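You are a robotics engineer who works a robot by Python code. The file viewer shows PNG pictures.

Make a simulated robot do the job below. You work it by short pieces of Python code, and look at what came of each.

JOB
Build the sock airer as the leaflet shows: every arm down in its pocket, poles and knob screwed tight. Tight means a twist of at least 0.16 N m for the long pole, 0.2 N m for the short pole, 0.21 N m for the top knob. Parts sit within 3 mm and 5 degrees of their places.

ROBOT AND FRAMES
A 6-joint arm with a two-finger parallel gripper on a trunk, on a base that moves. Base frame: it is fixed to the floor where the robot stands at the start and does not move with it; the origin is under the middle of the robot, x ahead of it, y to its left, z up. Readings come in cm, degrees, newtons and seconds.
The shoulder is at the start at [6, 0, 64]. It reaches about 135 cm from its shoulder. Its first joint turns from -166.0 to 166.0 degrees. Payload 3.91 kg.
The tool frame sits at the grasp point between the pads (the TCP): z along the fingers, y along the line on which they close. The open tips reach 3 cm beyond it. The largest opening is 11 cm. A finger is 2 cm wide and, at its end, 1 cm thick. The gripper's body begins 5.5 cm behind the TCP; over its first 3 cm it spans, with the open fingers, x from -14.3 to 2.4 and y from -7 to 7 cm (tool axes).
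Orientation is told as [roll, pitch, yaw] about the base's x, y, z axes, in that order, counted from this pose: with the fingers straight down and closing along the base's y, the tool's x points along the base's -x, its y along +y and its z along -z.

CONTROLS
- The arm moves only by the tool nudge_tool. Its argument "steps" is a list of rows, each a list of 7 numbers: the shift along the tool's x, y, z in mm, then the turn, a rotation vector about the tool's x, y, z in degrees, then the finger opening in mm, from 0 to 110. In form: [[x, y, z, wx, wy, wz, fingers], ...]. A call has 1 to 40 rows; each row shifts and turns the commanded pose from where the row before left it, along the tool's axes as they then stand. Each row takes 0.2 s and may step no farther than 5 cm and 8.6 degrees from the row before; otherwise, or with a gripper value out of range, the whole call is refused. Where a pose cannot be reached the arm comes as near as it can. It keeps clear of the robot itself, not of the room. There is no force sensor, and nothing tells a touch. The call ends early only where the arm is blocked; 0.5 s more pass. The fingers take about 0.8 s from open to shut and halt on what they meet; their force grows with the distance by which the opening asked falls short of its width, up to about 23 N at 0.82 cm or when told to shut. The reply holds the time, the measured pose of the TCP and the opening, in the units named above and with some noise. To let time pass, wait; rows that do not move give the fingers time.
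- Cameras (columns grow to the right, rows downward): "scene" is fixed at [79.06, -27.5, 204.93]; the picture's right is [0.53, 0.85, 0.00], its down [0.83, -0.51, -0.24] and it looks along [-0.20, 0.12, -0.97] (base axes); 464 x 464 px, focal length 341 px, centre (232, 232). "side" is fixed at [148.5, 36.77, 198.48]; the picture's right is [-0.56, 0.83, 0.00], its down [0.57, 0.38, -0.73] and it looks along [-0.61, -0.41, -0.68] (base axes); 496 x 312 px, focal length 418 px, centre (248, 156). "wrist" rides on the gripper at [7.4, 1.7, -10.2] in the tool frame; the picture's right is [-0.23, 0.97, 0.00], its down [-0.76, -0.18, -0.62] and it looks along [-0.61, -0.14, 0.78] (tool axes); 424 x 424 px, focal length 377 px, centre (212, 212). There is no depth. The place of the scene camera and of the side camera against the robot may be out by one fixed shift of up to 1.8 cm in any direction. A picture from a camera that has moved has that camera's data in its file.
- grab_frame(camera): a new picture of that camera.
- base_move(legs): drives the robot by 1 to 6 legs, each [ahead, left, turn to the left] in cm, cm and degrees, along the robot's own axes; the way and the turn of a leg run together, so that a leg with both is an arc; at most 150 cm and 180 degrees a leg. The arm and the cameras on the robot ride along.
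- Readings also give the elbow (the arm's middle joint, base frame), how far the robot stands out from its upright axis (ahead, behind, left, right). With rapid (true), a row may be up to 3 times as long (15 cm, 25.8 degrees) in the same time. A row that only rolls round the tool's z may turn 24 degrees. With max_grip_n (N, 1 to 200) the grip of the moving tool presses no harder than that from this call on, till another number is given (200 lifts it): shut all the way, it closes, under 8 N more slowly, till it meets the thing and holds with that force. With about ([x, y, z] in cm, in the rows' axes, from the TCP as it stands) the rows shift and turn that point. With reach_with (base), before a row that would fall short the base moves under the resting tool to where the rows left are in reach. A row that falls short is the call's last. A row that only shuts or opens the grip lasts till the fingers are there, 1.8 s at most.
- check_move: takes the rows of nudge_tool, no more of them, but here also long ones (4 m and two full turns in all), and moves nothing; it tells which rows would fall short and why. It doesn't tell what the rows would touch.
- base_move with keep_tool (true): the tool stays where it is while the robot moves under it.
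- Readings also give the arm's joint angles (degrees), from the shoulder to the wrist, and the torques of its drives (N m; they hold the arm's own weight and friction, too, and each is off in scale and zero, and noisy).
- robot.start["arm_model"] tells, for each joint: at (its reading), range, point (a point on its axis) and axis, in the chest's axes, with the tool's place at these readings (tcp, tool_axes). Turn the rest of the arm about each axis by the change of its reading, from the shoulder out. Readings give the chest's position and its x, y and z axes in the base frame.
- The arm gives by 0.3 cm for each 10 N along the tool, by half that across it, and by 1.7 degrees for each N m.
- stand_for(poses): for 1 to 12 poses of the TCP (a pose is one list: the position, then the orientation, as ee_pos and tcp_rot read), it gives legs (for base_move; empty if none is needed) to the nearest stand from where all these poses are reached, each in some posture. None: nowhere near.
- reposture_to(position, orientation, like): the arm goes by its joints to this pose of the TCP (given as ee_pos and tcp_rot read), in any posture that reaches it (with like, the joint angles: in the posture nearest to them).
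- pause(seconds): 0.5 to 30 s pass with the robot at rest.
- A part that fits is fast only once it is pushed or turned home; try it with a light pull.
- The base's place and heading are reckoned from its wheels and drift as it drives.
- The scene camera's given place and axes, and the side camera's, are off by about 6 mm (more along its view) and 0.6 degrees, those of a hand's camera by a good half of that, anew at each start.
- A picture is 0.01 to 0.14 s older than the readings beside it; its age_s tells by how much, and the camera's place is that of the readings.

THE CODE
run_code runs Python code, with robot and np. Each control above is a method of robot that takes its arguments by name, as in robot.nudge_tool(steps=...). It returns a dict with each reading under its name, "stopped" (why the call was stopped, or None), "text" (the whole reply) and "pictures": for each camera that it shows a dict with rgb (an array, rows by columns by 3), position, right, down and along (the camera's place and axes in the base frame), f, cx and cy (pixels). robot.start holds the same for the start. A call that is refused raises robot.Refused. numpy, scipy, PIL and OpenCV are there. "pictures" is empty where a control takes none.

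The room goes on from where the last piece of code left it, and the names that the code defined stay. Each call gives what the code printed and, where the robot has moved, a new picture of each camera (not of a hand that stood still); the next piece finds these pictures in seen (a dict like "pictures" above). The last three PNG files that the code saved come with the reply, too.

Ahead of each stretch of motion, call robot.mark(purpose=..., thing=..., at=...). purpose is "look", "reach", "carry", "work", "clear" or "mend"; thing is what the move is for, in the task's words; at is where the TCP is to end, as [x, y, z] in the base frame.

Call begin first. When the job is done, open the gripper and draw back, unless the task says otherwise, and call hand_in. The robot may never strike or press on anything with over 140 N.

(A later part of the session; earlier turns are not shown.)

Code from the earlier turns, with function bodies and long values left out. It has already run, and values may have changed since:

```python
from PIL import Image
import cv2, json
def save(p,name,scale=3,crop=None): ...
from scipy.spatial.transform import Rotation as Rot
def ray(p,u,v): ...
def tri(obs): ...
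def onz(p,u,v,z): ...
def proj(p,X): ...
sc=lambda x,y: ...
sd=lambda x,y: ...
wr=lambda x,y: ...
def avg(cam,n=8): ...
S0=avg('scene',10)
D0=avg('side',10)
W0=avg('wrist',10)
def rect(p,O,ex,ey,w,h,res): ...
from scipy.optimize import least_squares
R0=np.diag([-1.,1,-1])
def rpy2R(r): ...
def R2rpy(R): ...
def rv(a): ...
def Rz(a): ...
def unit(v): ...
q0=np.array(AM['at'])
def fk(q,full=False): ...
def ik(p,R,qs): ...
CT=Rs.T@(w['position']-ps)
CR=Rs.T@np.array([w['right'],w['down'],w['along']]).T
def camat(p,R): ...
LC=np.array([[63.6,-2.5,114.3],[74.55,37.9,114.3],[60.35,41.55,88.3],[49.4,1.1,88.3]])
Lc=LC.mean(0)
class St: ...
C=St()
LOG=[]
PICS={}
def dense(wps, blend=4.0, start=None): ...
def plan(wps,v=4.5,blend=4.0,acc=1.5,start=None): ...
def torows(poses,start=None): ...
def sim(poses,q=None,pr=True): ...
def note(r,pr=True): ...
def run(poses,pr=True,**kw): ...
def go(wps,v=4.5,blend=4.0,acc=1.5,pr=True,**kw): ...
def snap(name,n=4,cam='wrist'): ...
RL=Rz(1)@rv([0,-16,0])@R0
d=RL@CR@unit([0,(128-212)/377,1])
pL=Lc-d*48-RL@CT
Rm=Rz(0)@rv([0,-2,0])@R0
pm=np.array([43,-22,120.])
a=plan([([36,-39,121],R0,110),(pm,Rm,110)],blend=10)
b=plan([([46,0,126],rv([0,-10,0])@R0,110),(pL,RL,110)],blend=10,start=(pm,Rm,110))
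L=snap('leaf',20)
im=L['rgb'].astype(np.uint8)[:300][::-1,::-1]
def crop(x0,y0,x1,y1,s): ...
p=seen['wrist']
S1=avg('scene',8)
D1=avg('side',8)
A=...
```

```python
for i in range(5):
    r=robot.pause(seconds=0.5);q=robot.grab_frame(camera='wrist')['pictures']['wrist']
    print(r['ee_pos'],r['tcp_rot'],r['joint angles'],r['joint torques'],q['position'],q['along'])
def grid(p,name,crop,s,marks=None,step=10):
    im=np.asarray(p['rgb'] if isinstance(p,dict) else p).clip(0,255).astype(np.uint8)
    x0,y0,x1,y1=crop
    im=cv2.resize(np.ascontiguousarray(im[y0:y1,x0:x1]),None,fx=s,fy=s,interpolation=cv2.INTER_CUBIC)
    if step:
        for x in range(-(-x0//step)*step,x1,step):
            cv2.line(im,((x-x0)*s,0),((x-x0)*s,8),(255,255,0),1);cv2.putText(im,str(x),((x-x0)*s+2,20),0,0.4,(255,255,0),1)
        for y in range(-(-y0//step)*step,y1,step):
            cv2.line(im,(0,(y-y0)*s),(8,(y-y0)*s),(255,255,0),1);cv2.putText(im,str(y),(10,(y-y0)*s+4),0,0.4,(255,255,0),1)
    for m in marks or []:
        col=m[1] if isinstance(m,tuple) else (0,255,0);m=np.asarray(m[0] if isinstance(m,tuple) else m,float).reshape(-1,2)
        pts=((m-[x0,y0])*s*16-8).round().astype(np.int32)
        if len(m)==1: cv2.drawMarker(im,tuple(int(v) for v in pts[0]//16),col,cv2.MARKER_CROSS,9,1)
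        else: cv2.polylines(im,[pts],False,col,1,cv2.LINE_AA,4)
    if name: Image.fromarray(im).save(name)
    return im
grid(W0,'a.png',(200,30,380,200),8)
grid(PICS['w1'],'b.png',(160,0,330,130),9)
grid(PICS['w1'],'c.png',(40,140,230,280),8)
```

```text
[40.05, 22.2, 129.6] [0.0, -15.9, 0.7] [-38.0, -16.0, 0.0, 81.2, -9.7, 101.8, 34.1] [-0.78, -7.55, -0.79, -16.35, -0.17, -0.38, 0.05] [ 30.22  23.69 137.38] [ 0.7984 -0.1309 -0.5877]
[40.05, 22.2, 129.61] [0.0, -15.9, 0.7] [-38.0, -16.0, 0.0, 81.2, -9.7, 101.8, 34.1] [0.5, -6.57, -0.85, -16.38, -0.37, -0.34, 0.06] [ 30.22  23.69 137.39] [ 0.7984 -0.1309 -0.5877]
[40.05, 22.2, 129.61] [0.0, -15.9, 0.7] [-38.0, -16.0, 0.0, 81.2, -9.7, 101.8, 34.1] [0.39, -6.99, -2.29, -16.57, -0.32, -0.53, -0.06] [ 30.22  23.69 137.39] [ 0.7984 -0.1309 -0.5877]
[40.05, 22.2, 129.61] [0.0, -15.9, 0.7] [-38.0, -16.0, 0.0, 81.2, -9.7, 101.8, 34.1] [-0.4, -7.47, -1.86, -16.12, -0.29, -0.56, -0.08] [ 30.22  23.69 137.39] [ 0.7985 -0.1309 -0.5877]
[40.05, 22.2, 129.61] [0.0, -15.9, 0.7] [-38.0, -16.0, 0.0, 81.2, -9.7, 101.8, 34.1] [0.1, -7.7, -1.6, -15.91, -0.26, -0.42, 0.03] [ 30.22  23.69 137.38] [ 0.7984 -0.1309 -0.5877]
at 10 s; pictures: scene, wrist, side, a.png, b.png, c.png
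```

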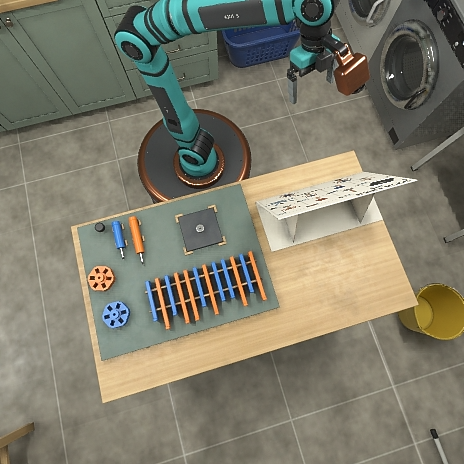

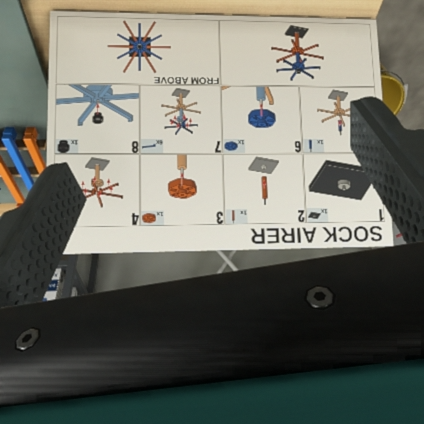

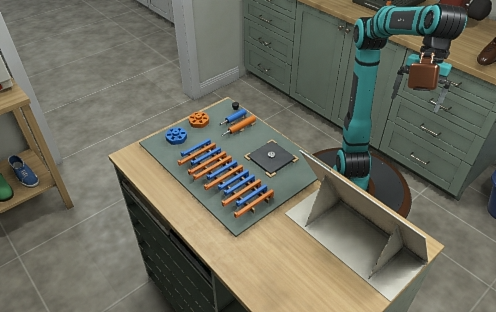

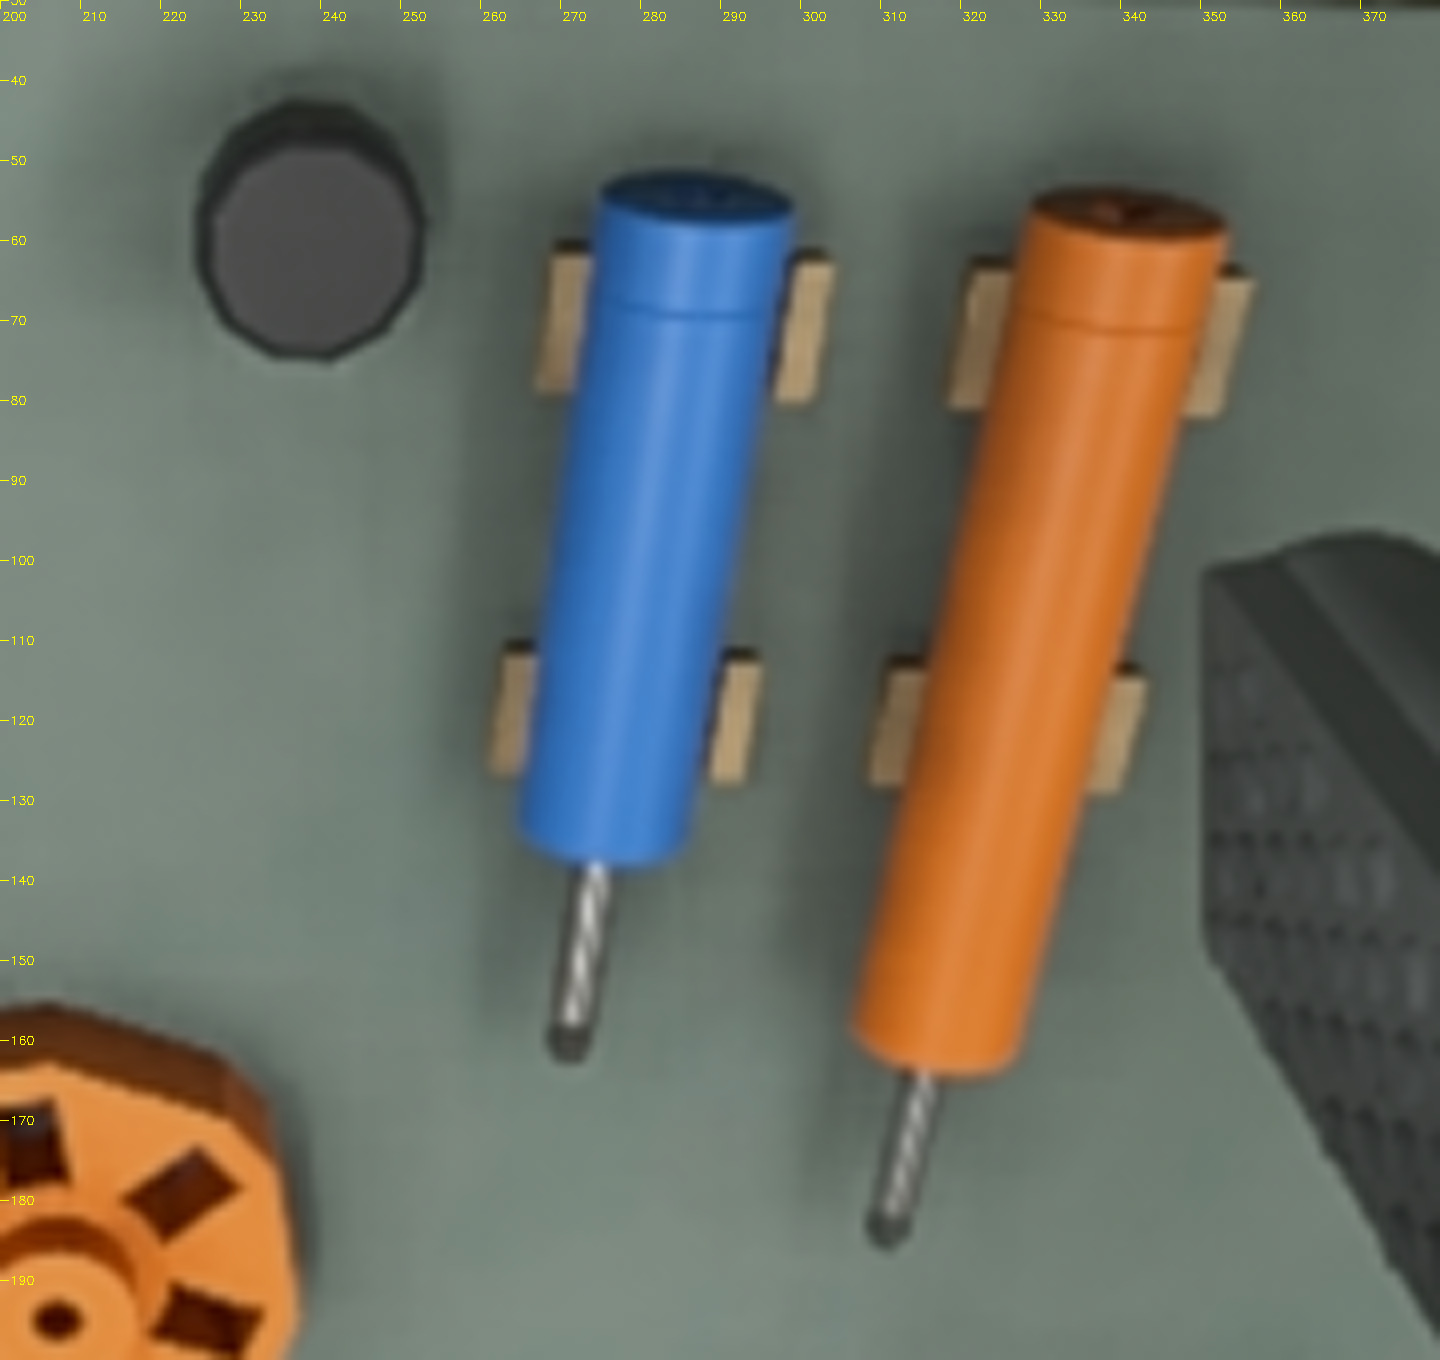

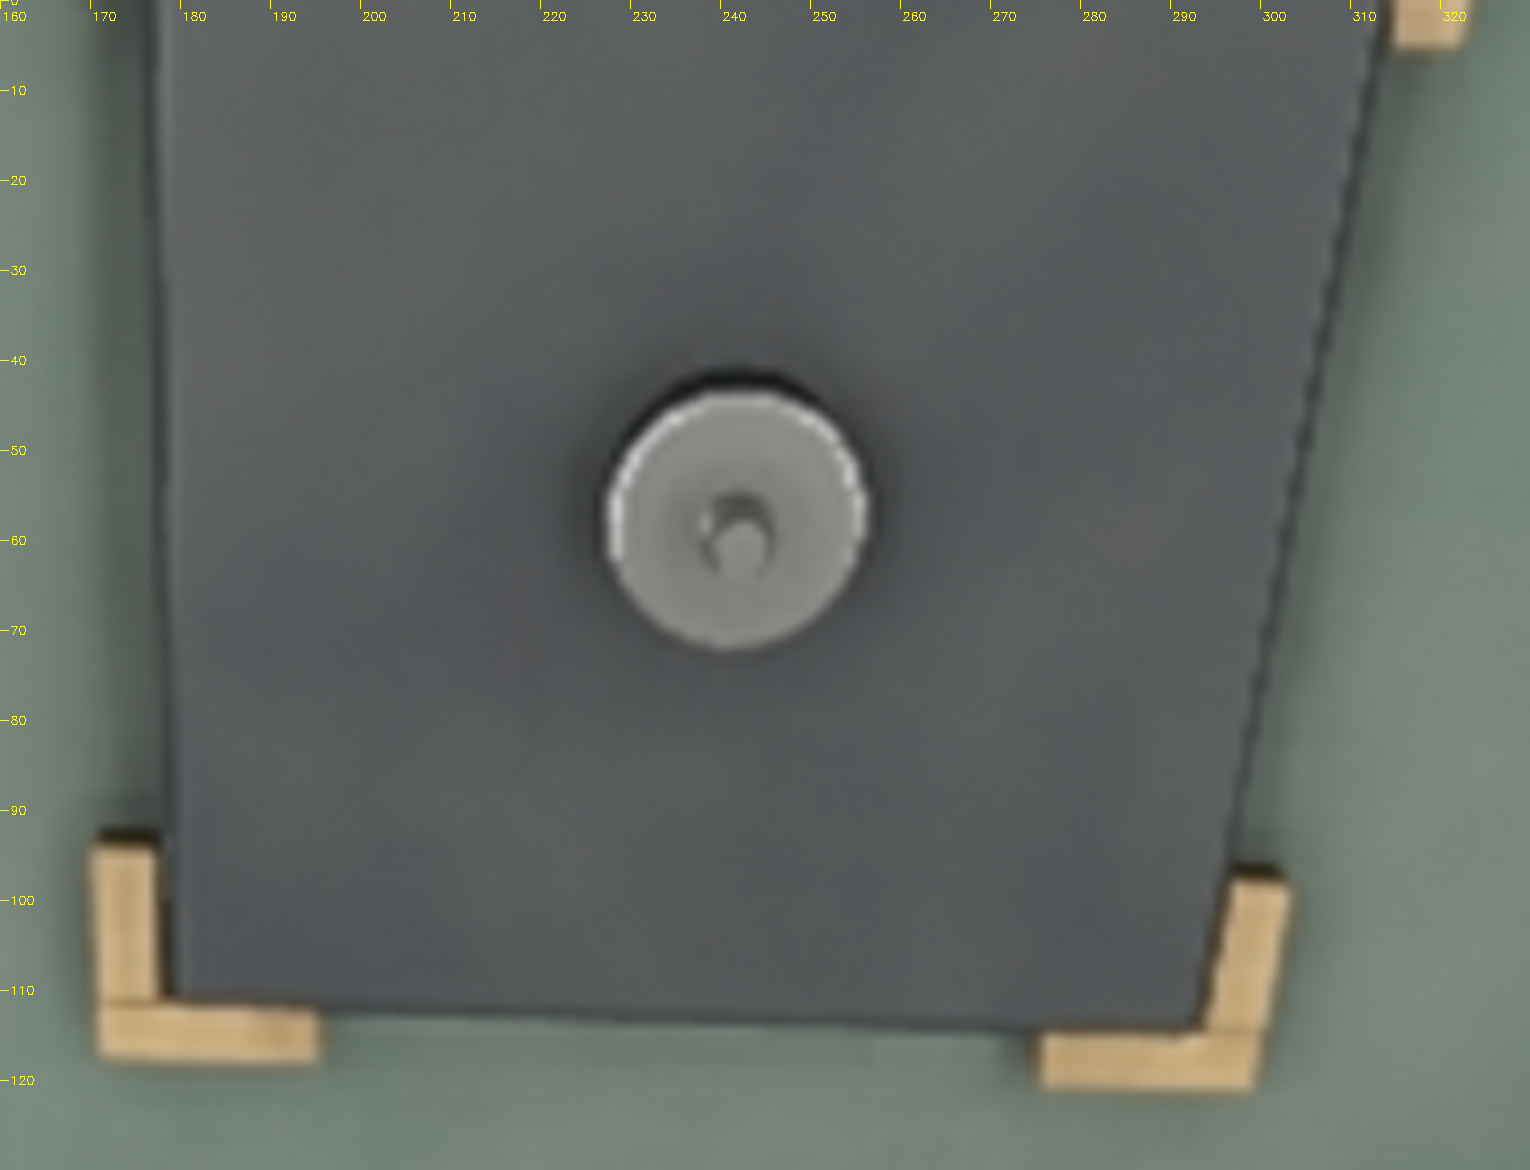

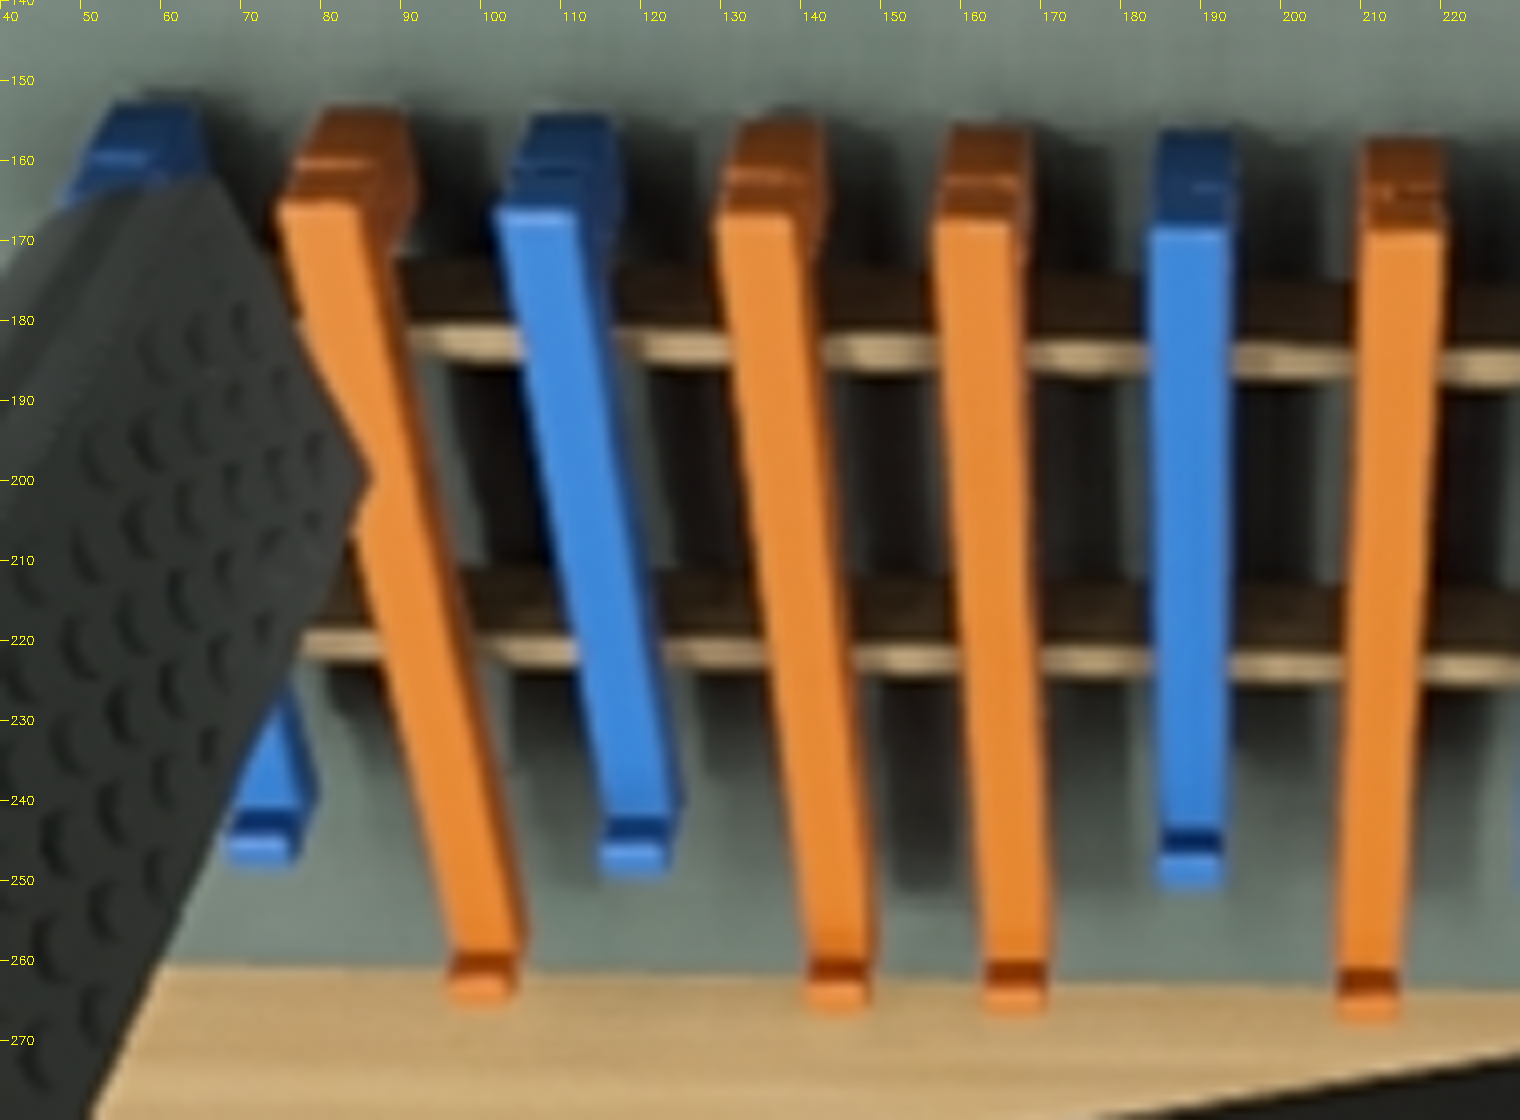

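```python
grid(W0,'a.png',(280,200,420,265),11)
grid(PICS['w1'],'b.png',(0,0,80,125),11)
grid(W0,'c.png',(150,145,260,285),10)
```

```text
at 10 s; pictures: a.png, b.png, c.png
```

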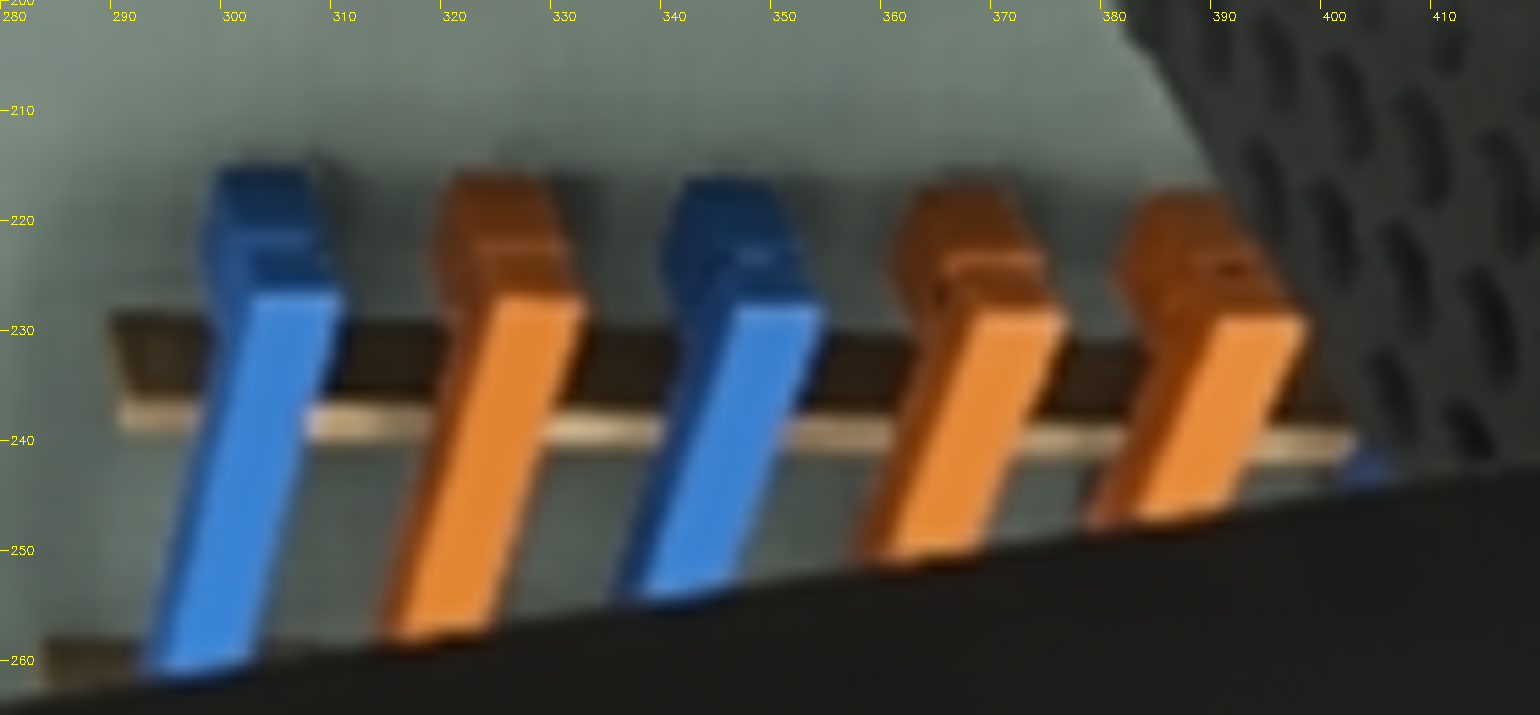

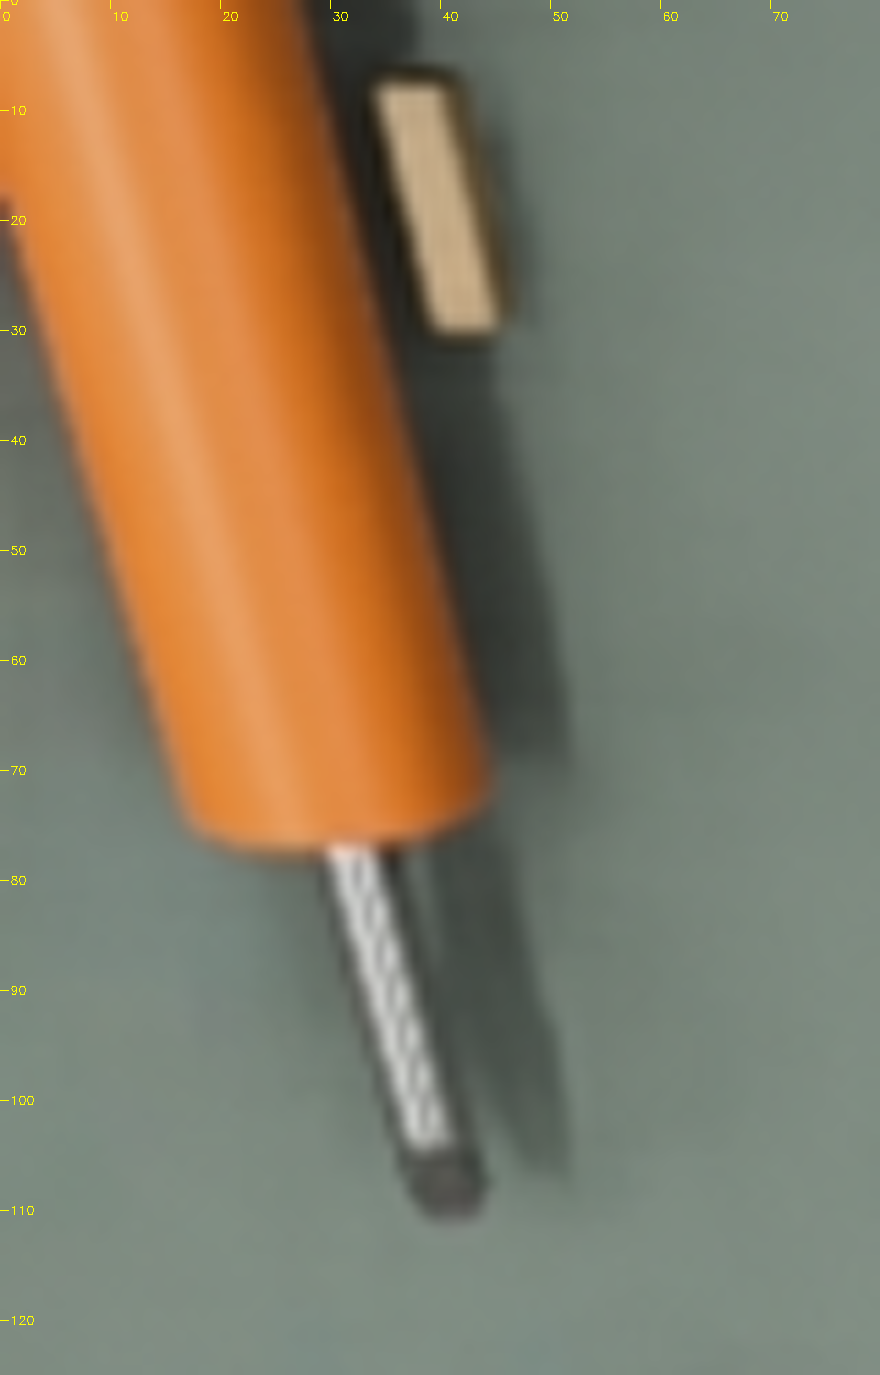

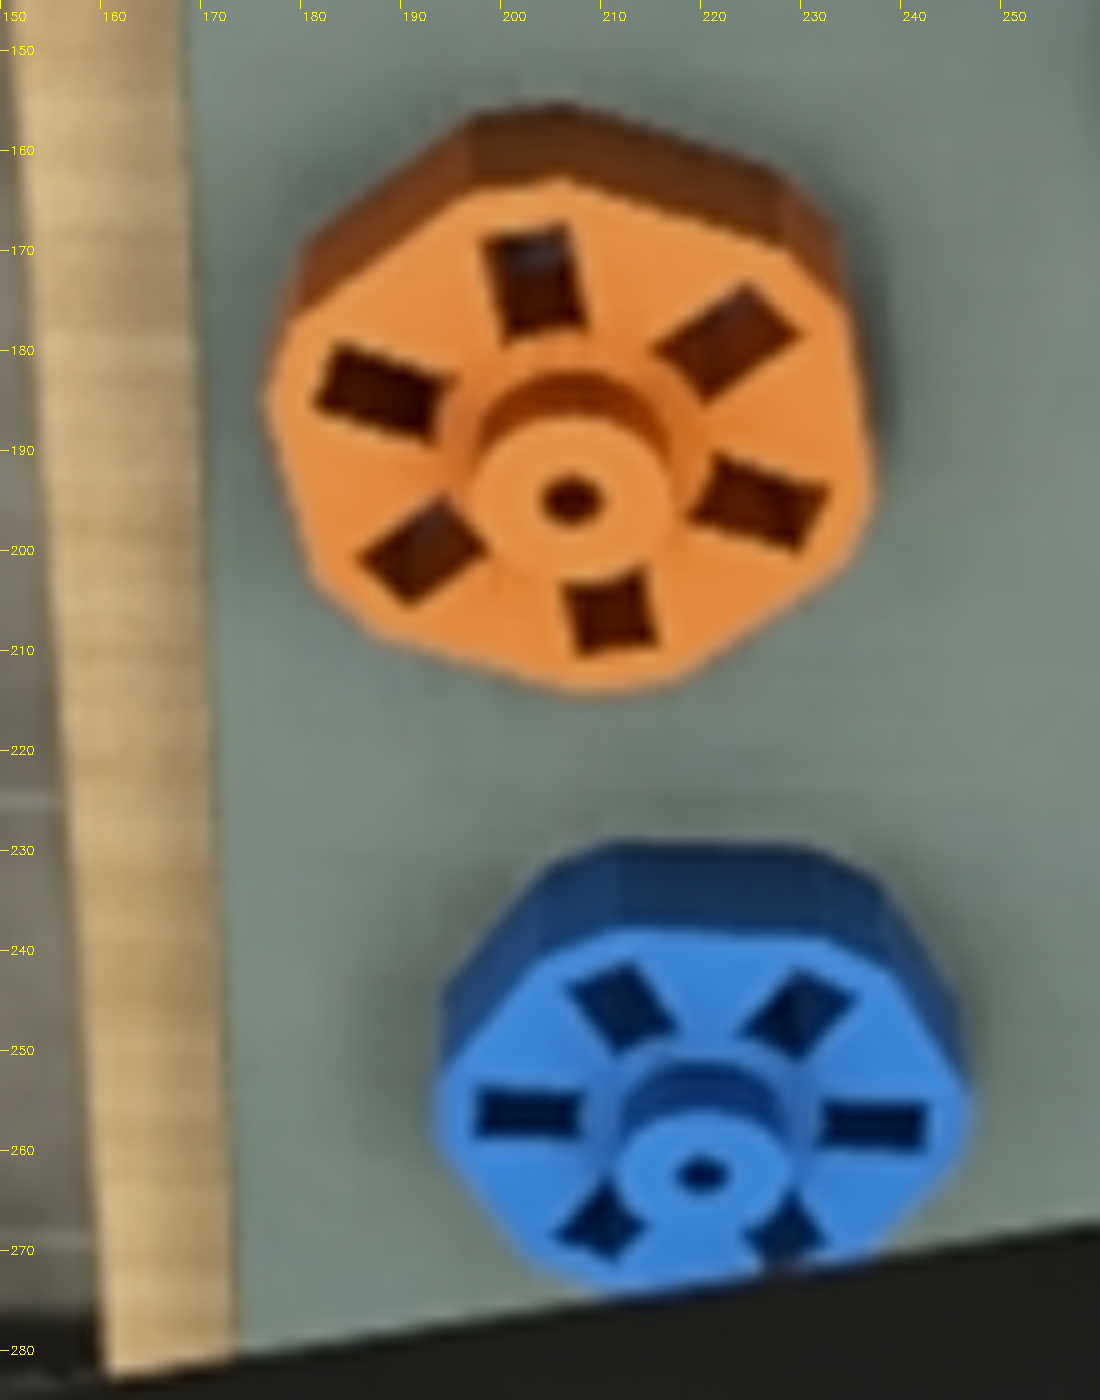

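```python
grid(PICS['w1'],'a.png',(200,140,380,280),8)
a=grid(PICS['leaf'],None,(30,150,110,240),10);b=grid(PICS['leaf'],None,(335,85,415,175),10)
Image.fromarray(np.hstack([a,b])).save('b.png')
grid(D1,'c.png',(215,130,310,225),14)
```

```text
at 10 s; pictures: a.png, b.png, c.png
```

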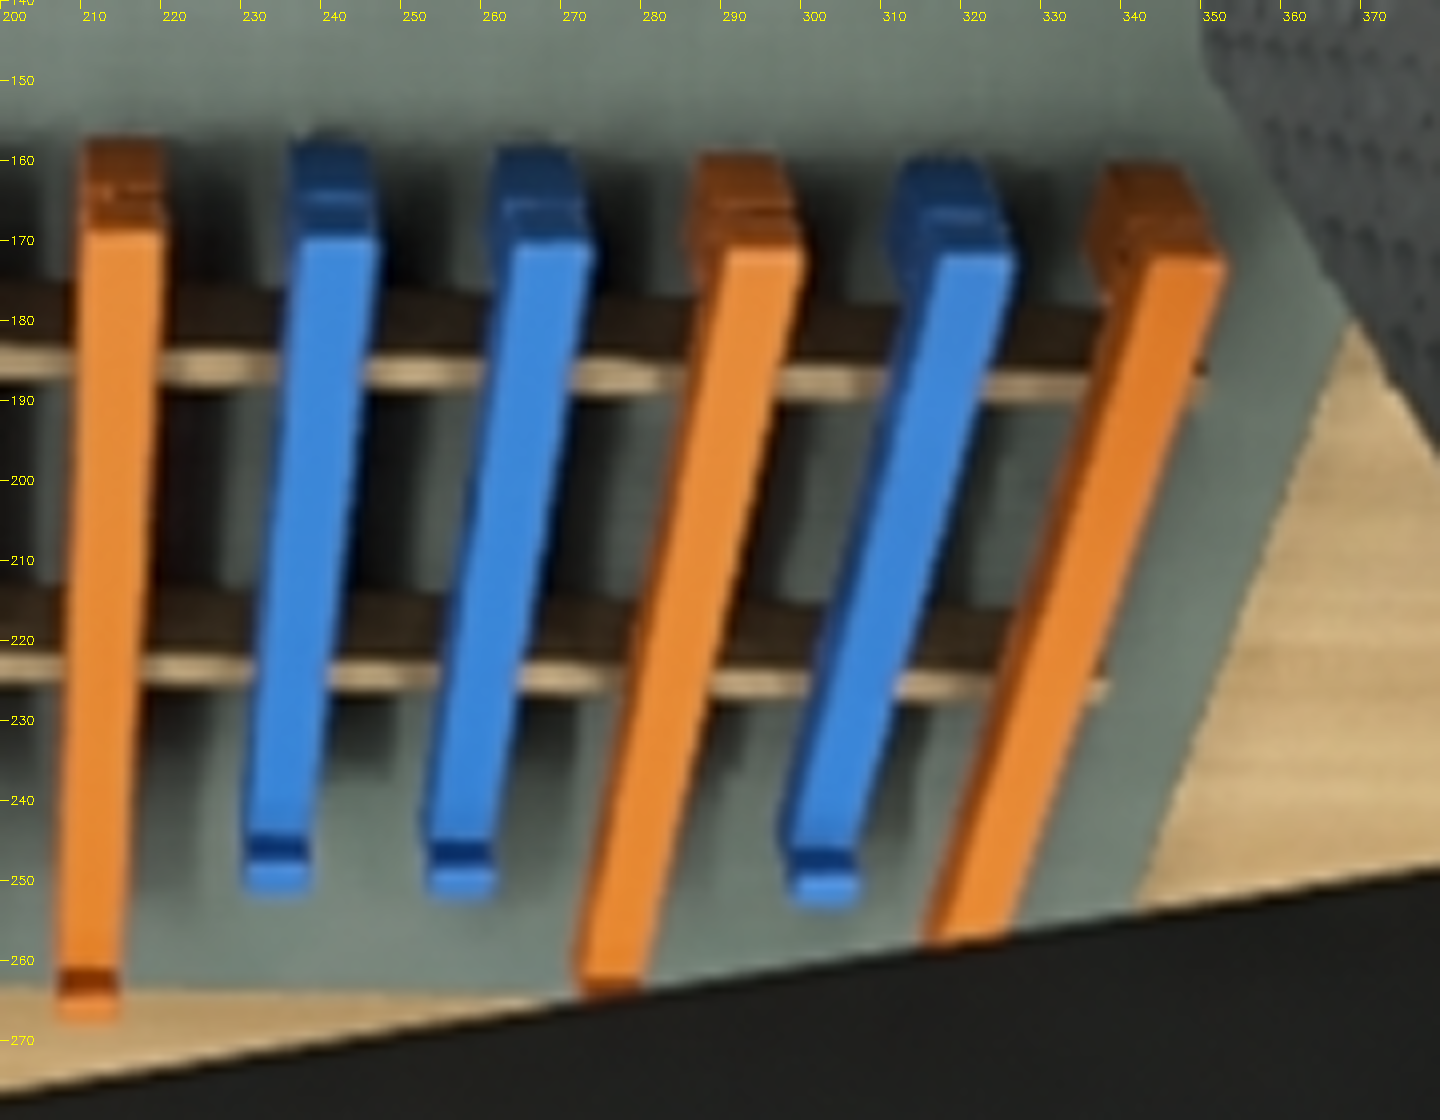

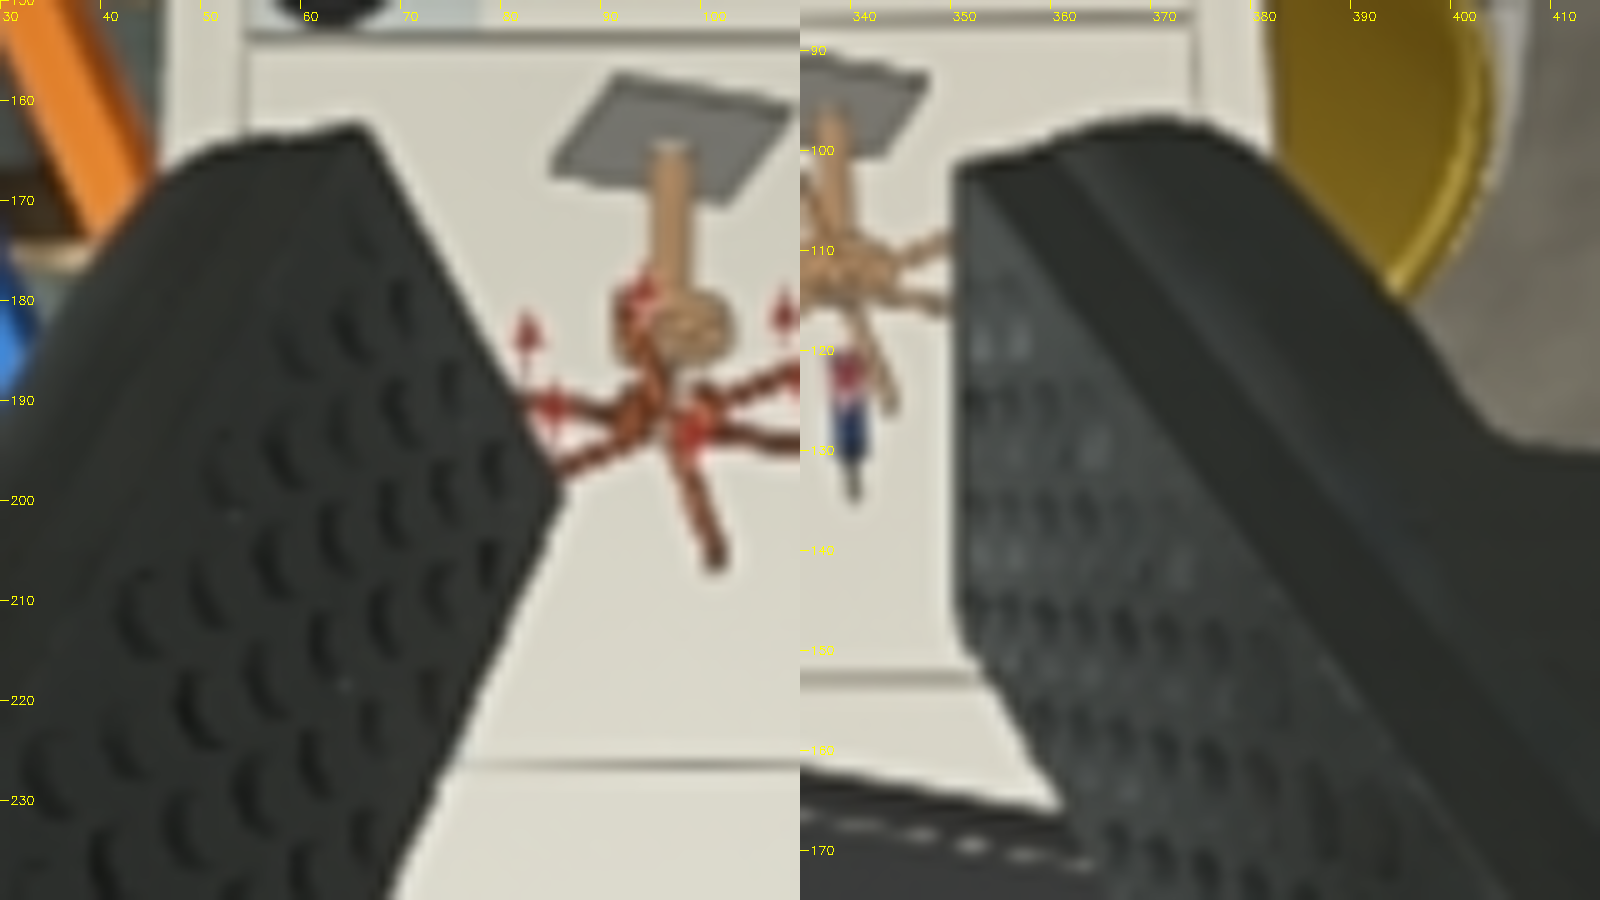

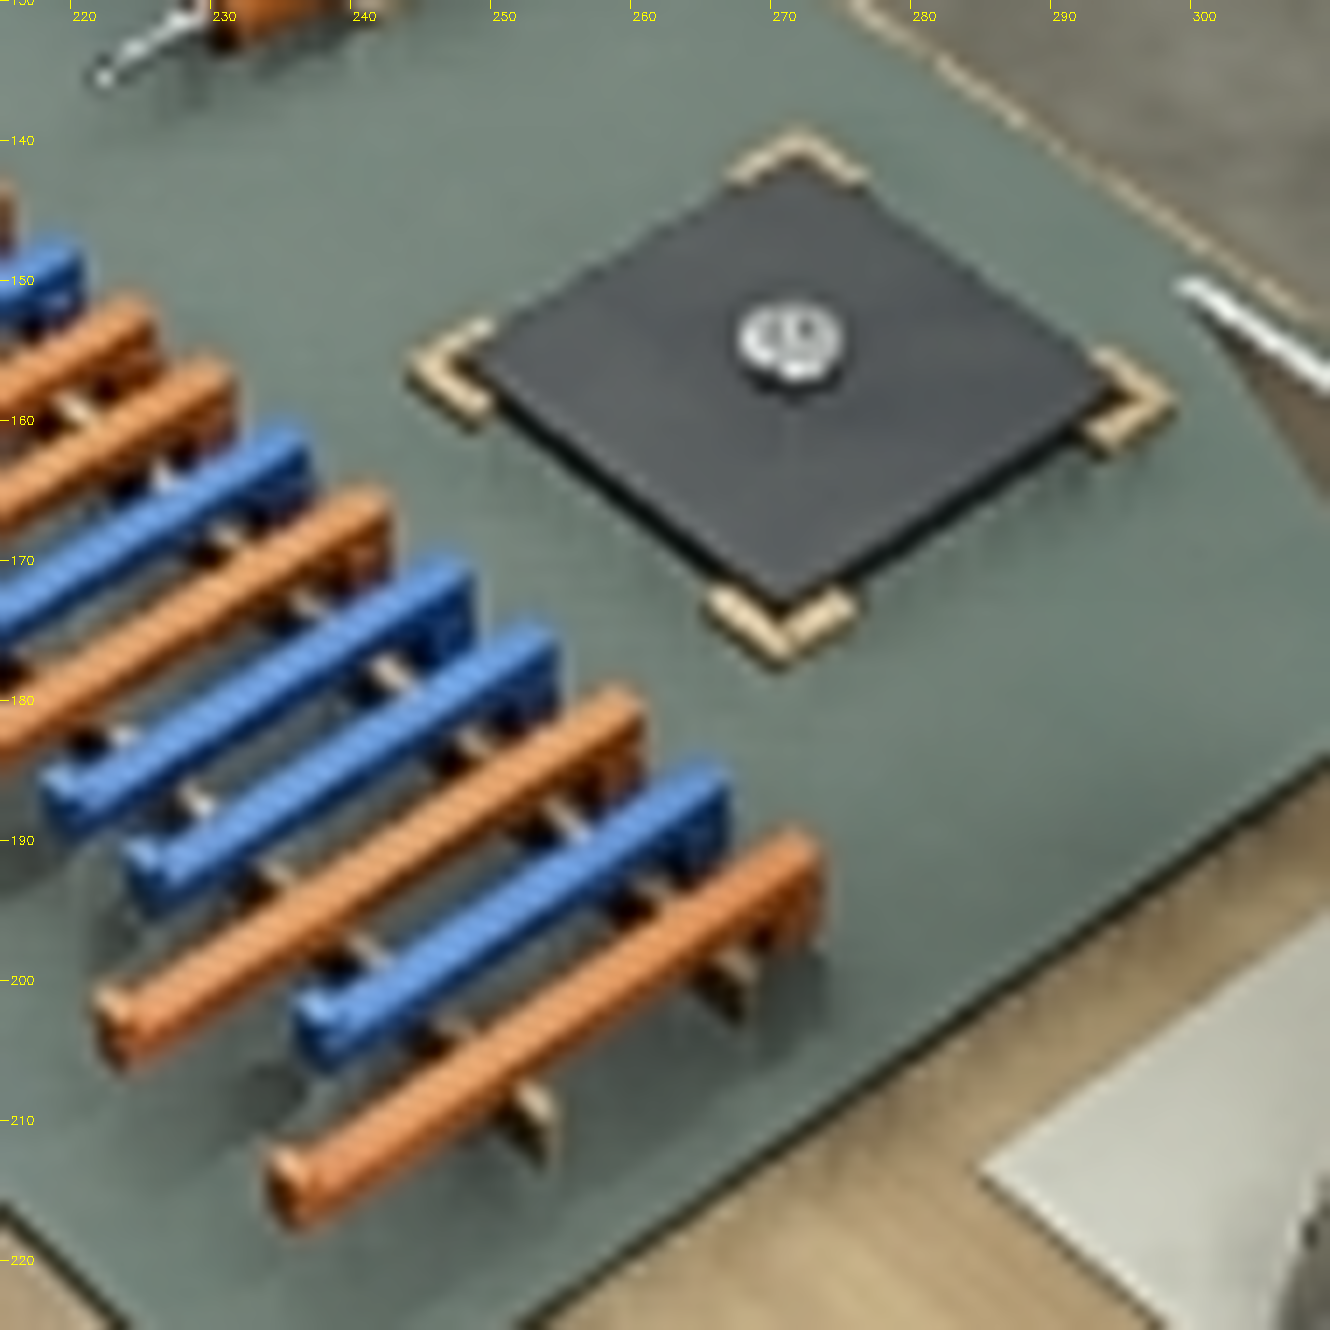

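```python
CT0=np.array([7.40,1.72,-10.2])
_ph=np.radians(13.07);_t=np.radians(38.65)
CR0=np.array([[-np.sin(_ph),np.cos(_ph),0],[-np.cos(_t)*np.cos(_ph),-np.cos(_t)*np.sin(_ph),-np.sin(_t)],[-np.sin(_t)*np.cos(_ph),-np.sin(_t)*np.sin(_ph),np.cos(_t)]]).T
print(np.degrees(Rot.from_matrix(CR0).as_rotvec()))
def mk(pos,M,f=377.1,cx=212.,cy=212.): return dict(position=np.array(pos),right=M[:,0],down=M[:,1],along=M[:,2],f=f,cx=cx,cy=cy)
tipobs=np.array([[66.3,162.0],[86.6,199.5],[350.0,101.3],[350.3,148.3]])
def tips(w,z,g=10.98): return np.array([[w,-g/2,z],[-w,-g/2,z],[w,g/2,z],[-w,g/2,z]])
print(proj(mk(CT0,CR0),tips(1,3)).round(1))
def f(x):
    c=mk(CT0+x[:3],CR0@rv(x[3:6]))
    return np.r_[(proj(c,tips(x[6],x[7]))-tipobs).ravel()/0.4,x[:3]/0.3,x[3:6]/0.35,(x[6]-1)/0.2,(x[7]-3)/0.1]
s=least_squares(f,[0,0,0,0,0,0,1,3]);print(s.x.round(3),s.fun.round(1))
W1=PICS['w1']
T={'otip':[(W0,311,183.2),(W1,40.7,107.6)],
'a1':[(W0,328.9,226.9),(W1,79.7,165.2)],
'a2':[(W0,350.5,227.6),(W1,107,166.1)],
'a3':[(W0,372.6,228.2),(W1,134.3,166.7)],
'a4':[(W0,394.5,228.6),(W1,161.6,167.4)],
'cr':[(W0,341,129.1),(W1,45.6,30.2)],
'cr2':[(W0,343.4,114.8),(W1,40.3,7.6)]}
for k,o in T.items(): print(k,*tri(o))
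```

```text
[-27.48882023 -34.601548    98.66847516]
[[ 73.9 159.9]
 [ 94.5 198.7]
 [353.2 100.5]
 [353.1 148.2]]
[-0.171  0.176  0.24   0.053  0.031  0.005  0.959  2.973] [-0.4 -0.4  0.5  0.3  0.1  0.5 -0.2 -0.5 -0.6  0.6  0.8  0.2  0.1  0.
 -0.2 -0.3]
otip [ 48.57 -42.53  90.79] [0.05 0.05]
a1 [ 55.56 -40.79  92.54] [0.07 0.07]
a2 [ 56.43 -37.74  92.51] [0.07 0.07]
a3 [ 57.23 -34.63  92.55] [0.07 0.07]
a4 [ 58.06 -31.52  92.54] [0.06 0.06]
cr [ 41.56 -38.23  90.26] [0.02 0.02]
cr2 [ 39.72 -37.83  90.07] [0.08 0.08]
at 10 s; pictures: none, as the robot has not moved
```

```python
MNT=s.x[:6].copy()
def toolpose(p):
    M=np.array([p['right'],p['down'],p['along']]).T;M=Rot.from_matrix(M).as_matrix()
    R=M@CR0.T;return np.array(p['position'])-R@CT0,R
def cal(p,m=None,d=None):
    m=MNT if m is None else m
    t,R=toolpose(p)
    if d is not None: t=t+d[:3];R=rv(d[3:])@R
    c=mk(t+R@(CT0+m[:3]),R@CR0@rv(m[3:6]));c['rgb']=p['rgb'];c['t']=t;c['R']=R;return c
def fixc(p,d):
    M=rv(d[3:])@Rot.from_matrix(np.array([p['right'],p['down'],p['along']]).T).as_matrix()
    c=mk(p['position']+d[:3],M,p['f'],p['cx'],p['cy']);c['rgb']=p['rgb'];return c
OB={}
def ob(name,cam,u,v): OB.setdefault(name,{})[cam]=(u,v)
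for k,o in T.items():
    ob(k,'w0',*o[0][1:]);ob(k,'w1',*o[1][1:])
s7=lambda x,y:(70+x/7,190+y/7);d8=lambda x,y:(130+x/8,90+y/8);d14=lambda x,y:(215+x/14,130+y/14);w9=lambda x,y:(160+x/9,y/9)
ob('otip','scene',*s7(508,510));ob('otip','side',*d14(103,78))
ob('matnr','scene',*s7(53,263));ob('matnr','w0',492/3,68/3)
ob('matfr','scene',*s7(220,1196));ob('matfr','side',*d8(75,420))
ob('matfl','scene',*s7(1467,823));ob('matfl','side',*d8(848,1165))
ob('knob','scene',*s7(207,261));ob('knob','side',*d8(845,113));ob('knob','w0',200+312/8,30+248/8)
ob('ohub','scene',*s7(203,614));ob('ohub','side',*d8(548,204));ob('ohub','w0',207.2,195.1)
ob('bhub','scene',*s7(311,871));ob('bhub','side',*d8(366,331));ob('bhub','w0',220.2,262.5)
ob('btip','scene',*s7(372,478));ob('btip','side',*d8(725,273));ob('btip','w0',200+568/8,30+1043/8)
ob('boss','scene',*s7(911,268));ob('boss','side',*d14(790,340));ob('boss','w1',*w9(737,520))
ob('brfr','scene',*s7(808,457));ob('brfr','side',*d14(408,368));ob('brfr','w1',*w9(98,1060))
ob('brfl','scene',*s7(1094,374));ob('brfl','side',*d14(778,660));ob('brfl','w1',*w9(1254,1090))
ob('a11','scene',*s7(1259,428));ob('a11','side',*d14(805,835));ob('a11','w1',348.3,172.3)
ob('a1','scene',*s7(607,617));ob('a3','scene',*s7(738,579));ob('a4','scene',*s7(804,560))
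FIX={'scene':np.zeros(6),'side':np.zeros(6)};DP={};X3={}
def cam(k):
    if k in FIX: return fixc({'scene':S1,'side':D1}[k],FIX[k])
    return cal(PICS[k],None,DP.get(k))
def bundle(sp=0.05,sr=0.1,pr=True):
    global MNT
    names=[n for n in OB if len(OB[n])>1];wc=sorted({c for n in names for c in OB[n] if c not in FIX})
    X0=[tri([(cam(c),*uv) for c,uv in OB[n].items()])[0] for n in names]
    x0=np.r_[MNT,0.96,2.97,FIX['scene'],FIX['side'],np.zeros(6*len(wc)),np.ravel(X0)]
    def un(x):
        cams={'scene':fixc(S1,x[8:14]),'side':fixc(D1,x[14:20])}
        for i,c in enumerate(wc): cams[c]=cal(PICS[c],x[:6],x[20+6*i:26+6*i])
        return cams,x[20+6*len(wc):].reshape(-1,3)
    def f(x):
        cams,X=un(x);r=[]
        for n,Xn in zip(names,X):
            for c,uv in OB[n].items(): r.append((proj(cams[c],Xn)-uv)/0.35)
        r.append((proj(mk(CT0+x[:3],CR0@rv(x[3:6])),tips(x[6],x[7]))-tipobs).ravel()/0.4)
        r+=[x[:3]/0.3,x[3:6]/0.35,[(x[6]-1)/0.2,(x[7]-3)/0.1],x[8:11]/1.5,x[11:14]/0.6,x[14:17]/1.5,x[17:20]/0.6]
        r.append((x[20:20+6*len(wc)].reshape(-1,6)/([sp]*3+[sr]*3)).ravel())
        return np.concatenate(r)
    s=least_squares(f,x0,loss='soft_l1');x=s.x;cams,X=un(x)
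    MNT=x[:6].copy();FIX['scene']=x[8:14];FIX['side']=x[14:20]
    for i,c in enumerate(wc): DP[c]=x[20+6*i:26+6*i]
    for n,Xn in zip(names,X):
        X3[n]=Xn
        if pr: print(n,Xn.round(2),{c:(proj(cams[c],Xn)-uv).round(1).tolist() for c,uv in OB[n].items()})
    print('cost',s.cost,'mnt',x[:8].round(3),'fix',x[8:20].round(2),{c:DP[c].round(2).tolist() for c in wc})
bundle()
tL,RLt=toolpose(PICS['leaf'])
s10=lambda x,y:(cam('scene'),270+x/10,y/10);d10=lambda x,y:(cam('side'),380+x/10,y/10)
for n,o in {'box low -y':[s10(775,950),d10(290,880)],'box low +y':[s10(998,775),d10(555,898)],'box up -y':[s10(728,740),d10(325,648)],'box up +y':[s10(942,570),d10(562,662)],'tip-y':[s10(250,1035),d10(140,985)],'lens':[s10(895,910),d10(420,905)]}.items():
    X,e=tri(o);print(n,(RLt.T@(X-tL)).round(1),e)
print('cam in scene',(proj(cam('scene'),PICS['leaf']['position'])-[270,0])*10,(proj(cam('side'),PICS['leaf']['position'])-[380,0])*10)
```

```text
otip [ 48.69 -42.34  90.49] {'w0': [-0.0, 0.0], 'w1': [-0.0, -0.1], 'scene': [0.5, 0.7], 'side': [0.2, -0.3]}
a1 [ 55.69 -40.58  92.21] {'w0': [0.0, -0.1], 'w1': [0.1, 0.1], 'scene': [-0.3, 0.0]}
a2 [ 56.56 -37.53  92.19] {'w0': [0.0, -0.1], 'w1': [-0.0, 0.1]}
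a3 [ 57.35 -34.42  92.23] {'w0': [0.0, -0.1], 'w1': [-0.0, 0.1], 'scene': [-0.0, 0.0]}
a4 [ 58.18 -31.32  92.22] {'w0': [0.0, 0.0], 'w1': [-0.0, -0.0], 'scene': [0.0, 0.0]}
cr [ 41.69 -38.04  89.97] {'w0': [-0.1, 0.4], 'w1': [0.1, -0.2]}
cr2 [ 39.82 -37.65  89.76] {'w0': [0.1, -0.3], 'w1': [-0.1, 0.2]}
matnr [ 25.14 -56.21  88.77] {'scene': [-0.0, 0.0], 'w0': [0.0, -0.0]}
matfr [ 69.05 -68.32  88.86] {'scene': [0.0, -0.1], 'side': [-0.1, -0.0]}
matfl [ 84.6 -10.8  89. ] {'scene': [0.1, -0.2], 'side': [-0.2, 0.0]}
knob [ 30.1  -49.02  91.54] {'scene': [-0.1, -0.3], 'side': [-0.1, 0.3], 'w0': [0.0, 0.0]}
ohub [ 45.96 -56.37  92.58] {'scene': [0.3, -0.1], 'side': [0.2, 0.0], 'w0': [-0.1, 0.1]}
bhub [ 58.98 -57.4   92.57] {'scene': [-0.1, 0.0], 'side': [0.2, 0.2], 'w0': [-0.0, 0.1]}
btip [ 43.71 -47.21  90.68] {'scene': [-0.1, 0.1], 'side': [-0.5, -0.1], 'w0': [0.1, -0.1]}
boss [ 48.21 -19.84  91.37] {'scene': [0.0, -0.1], 'side': [0.1, 0.1], 'w1': [-0.1, 0.0]}
brfr [ 53.44 -28.88  89.83] {'scene': [-0.2, 0.1], 'side': [-0.3, -0.2], 'w1': [0.2, -0.1]}
brfl [ 57.2  -14.66  89.88] {'scene': [0.5, -0.1], 'side': [0.1, -0.1], 'w1': [-0.1, -0.0]}
a11 [63.93 -9.81 92.3 ] {'scene': [-0.3, 0.2], 'side': [0.2, 0.0], 'w1': [0.0, 0.0]}
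cost 12.056733809684019 mnt [-0.185  0.182  0.238  0.107  0.005 -0.026  0.958  2.978] fix [-0.07  0.86 -0.71  0.54  0.2   0.42 -0.09 -0.14  0.03  0.1  -0.22 -0.28] {'w0': [-0.01, 0.0, -0.0, -0.01, 0.04, 0.02], 'w1': [0.01, -0.0, 0.0, -0.01, -0.03, 0.0]}
box low -y [-13.   -1.3  -5.1] [0.05 0.05]
box low +y [-12.9   4.7  -6.6] [0.14 0.14]
box up -y [-11.8  -2.6 -10.6] [0.11 0.11]
box up +y [-11.7   2.8 -11.8] [0.1 0.1]
tip-y [-0.4 -6.1  3. ] [0.3 0.3]
lens [-13.6   1.7  -5.4] [0.41 0.41]
cam in scene [341.77740303 254.33485438] [618.71798911 579.7405475 ]
at 10 s; pictures: none, as the robot has not moved
```

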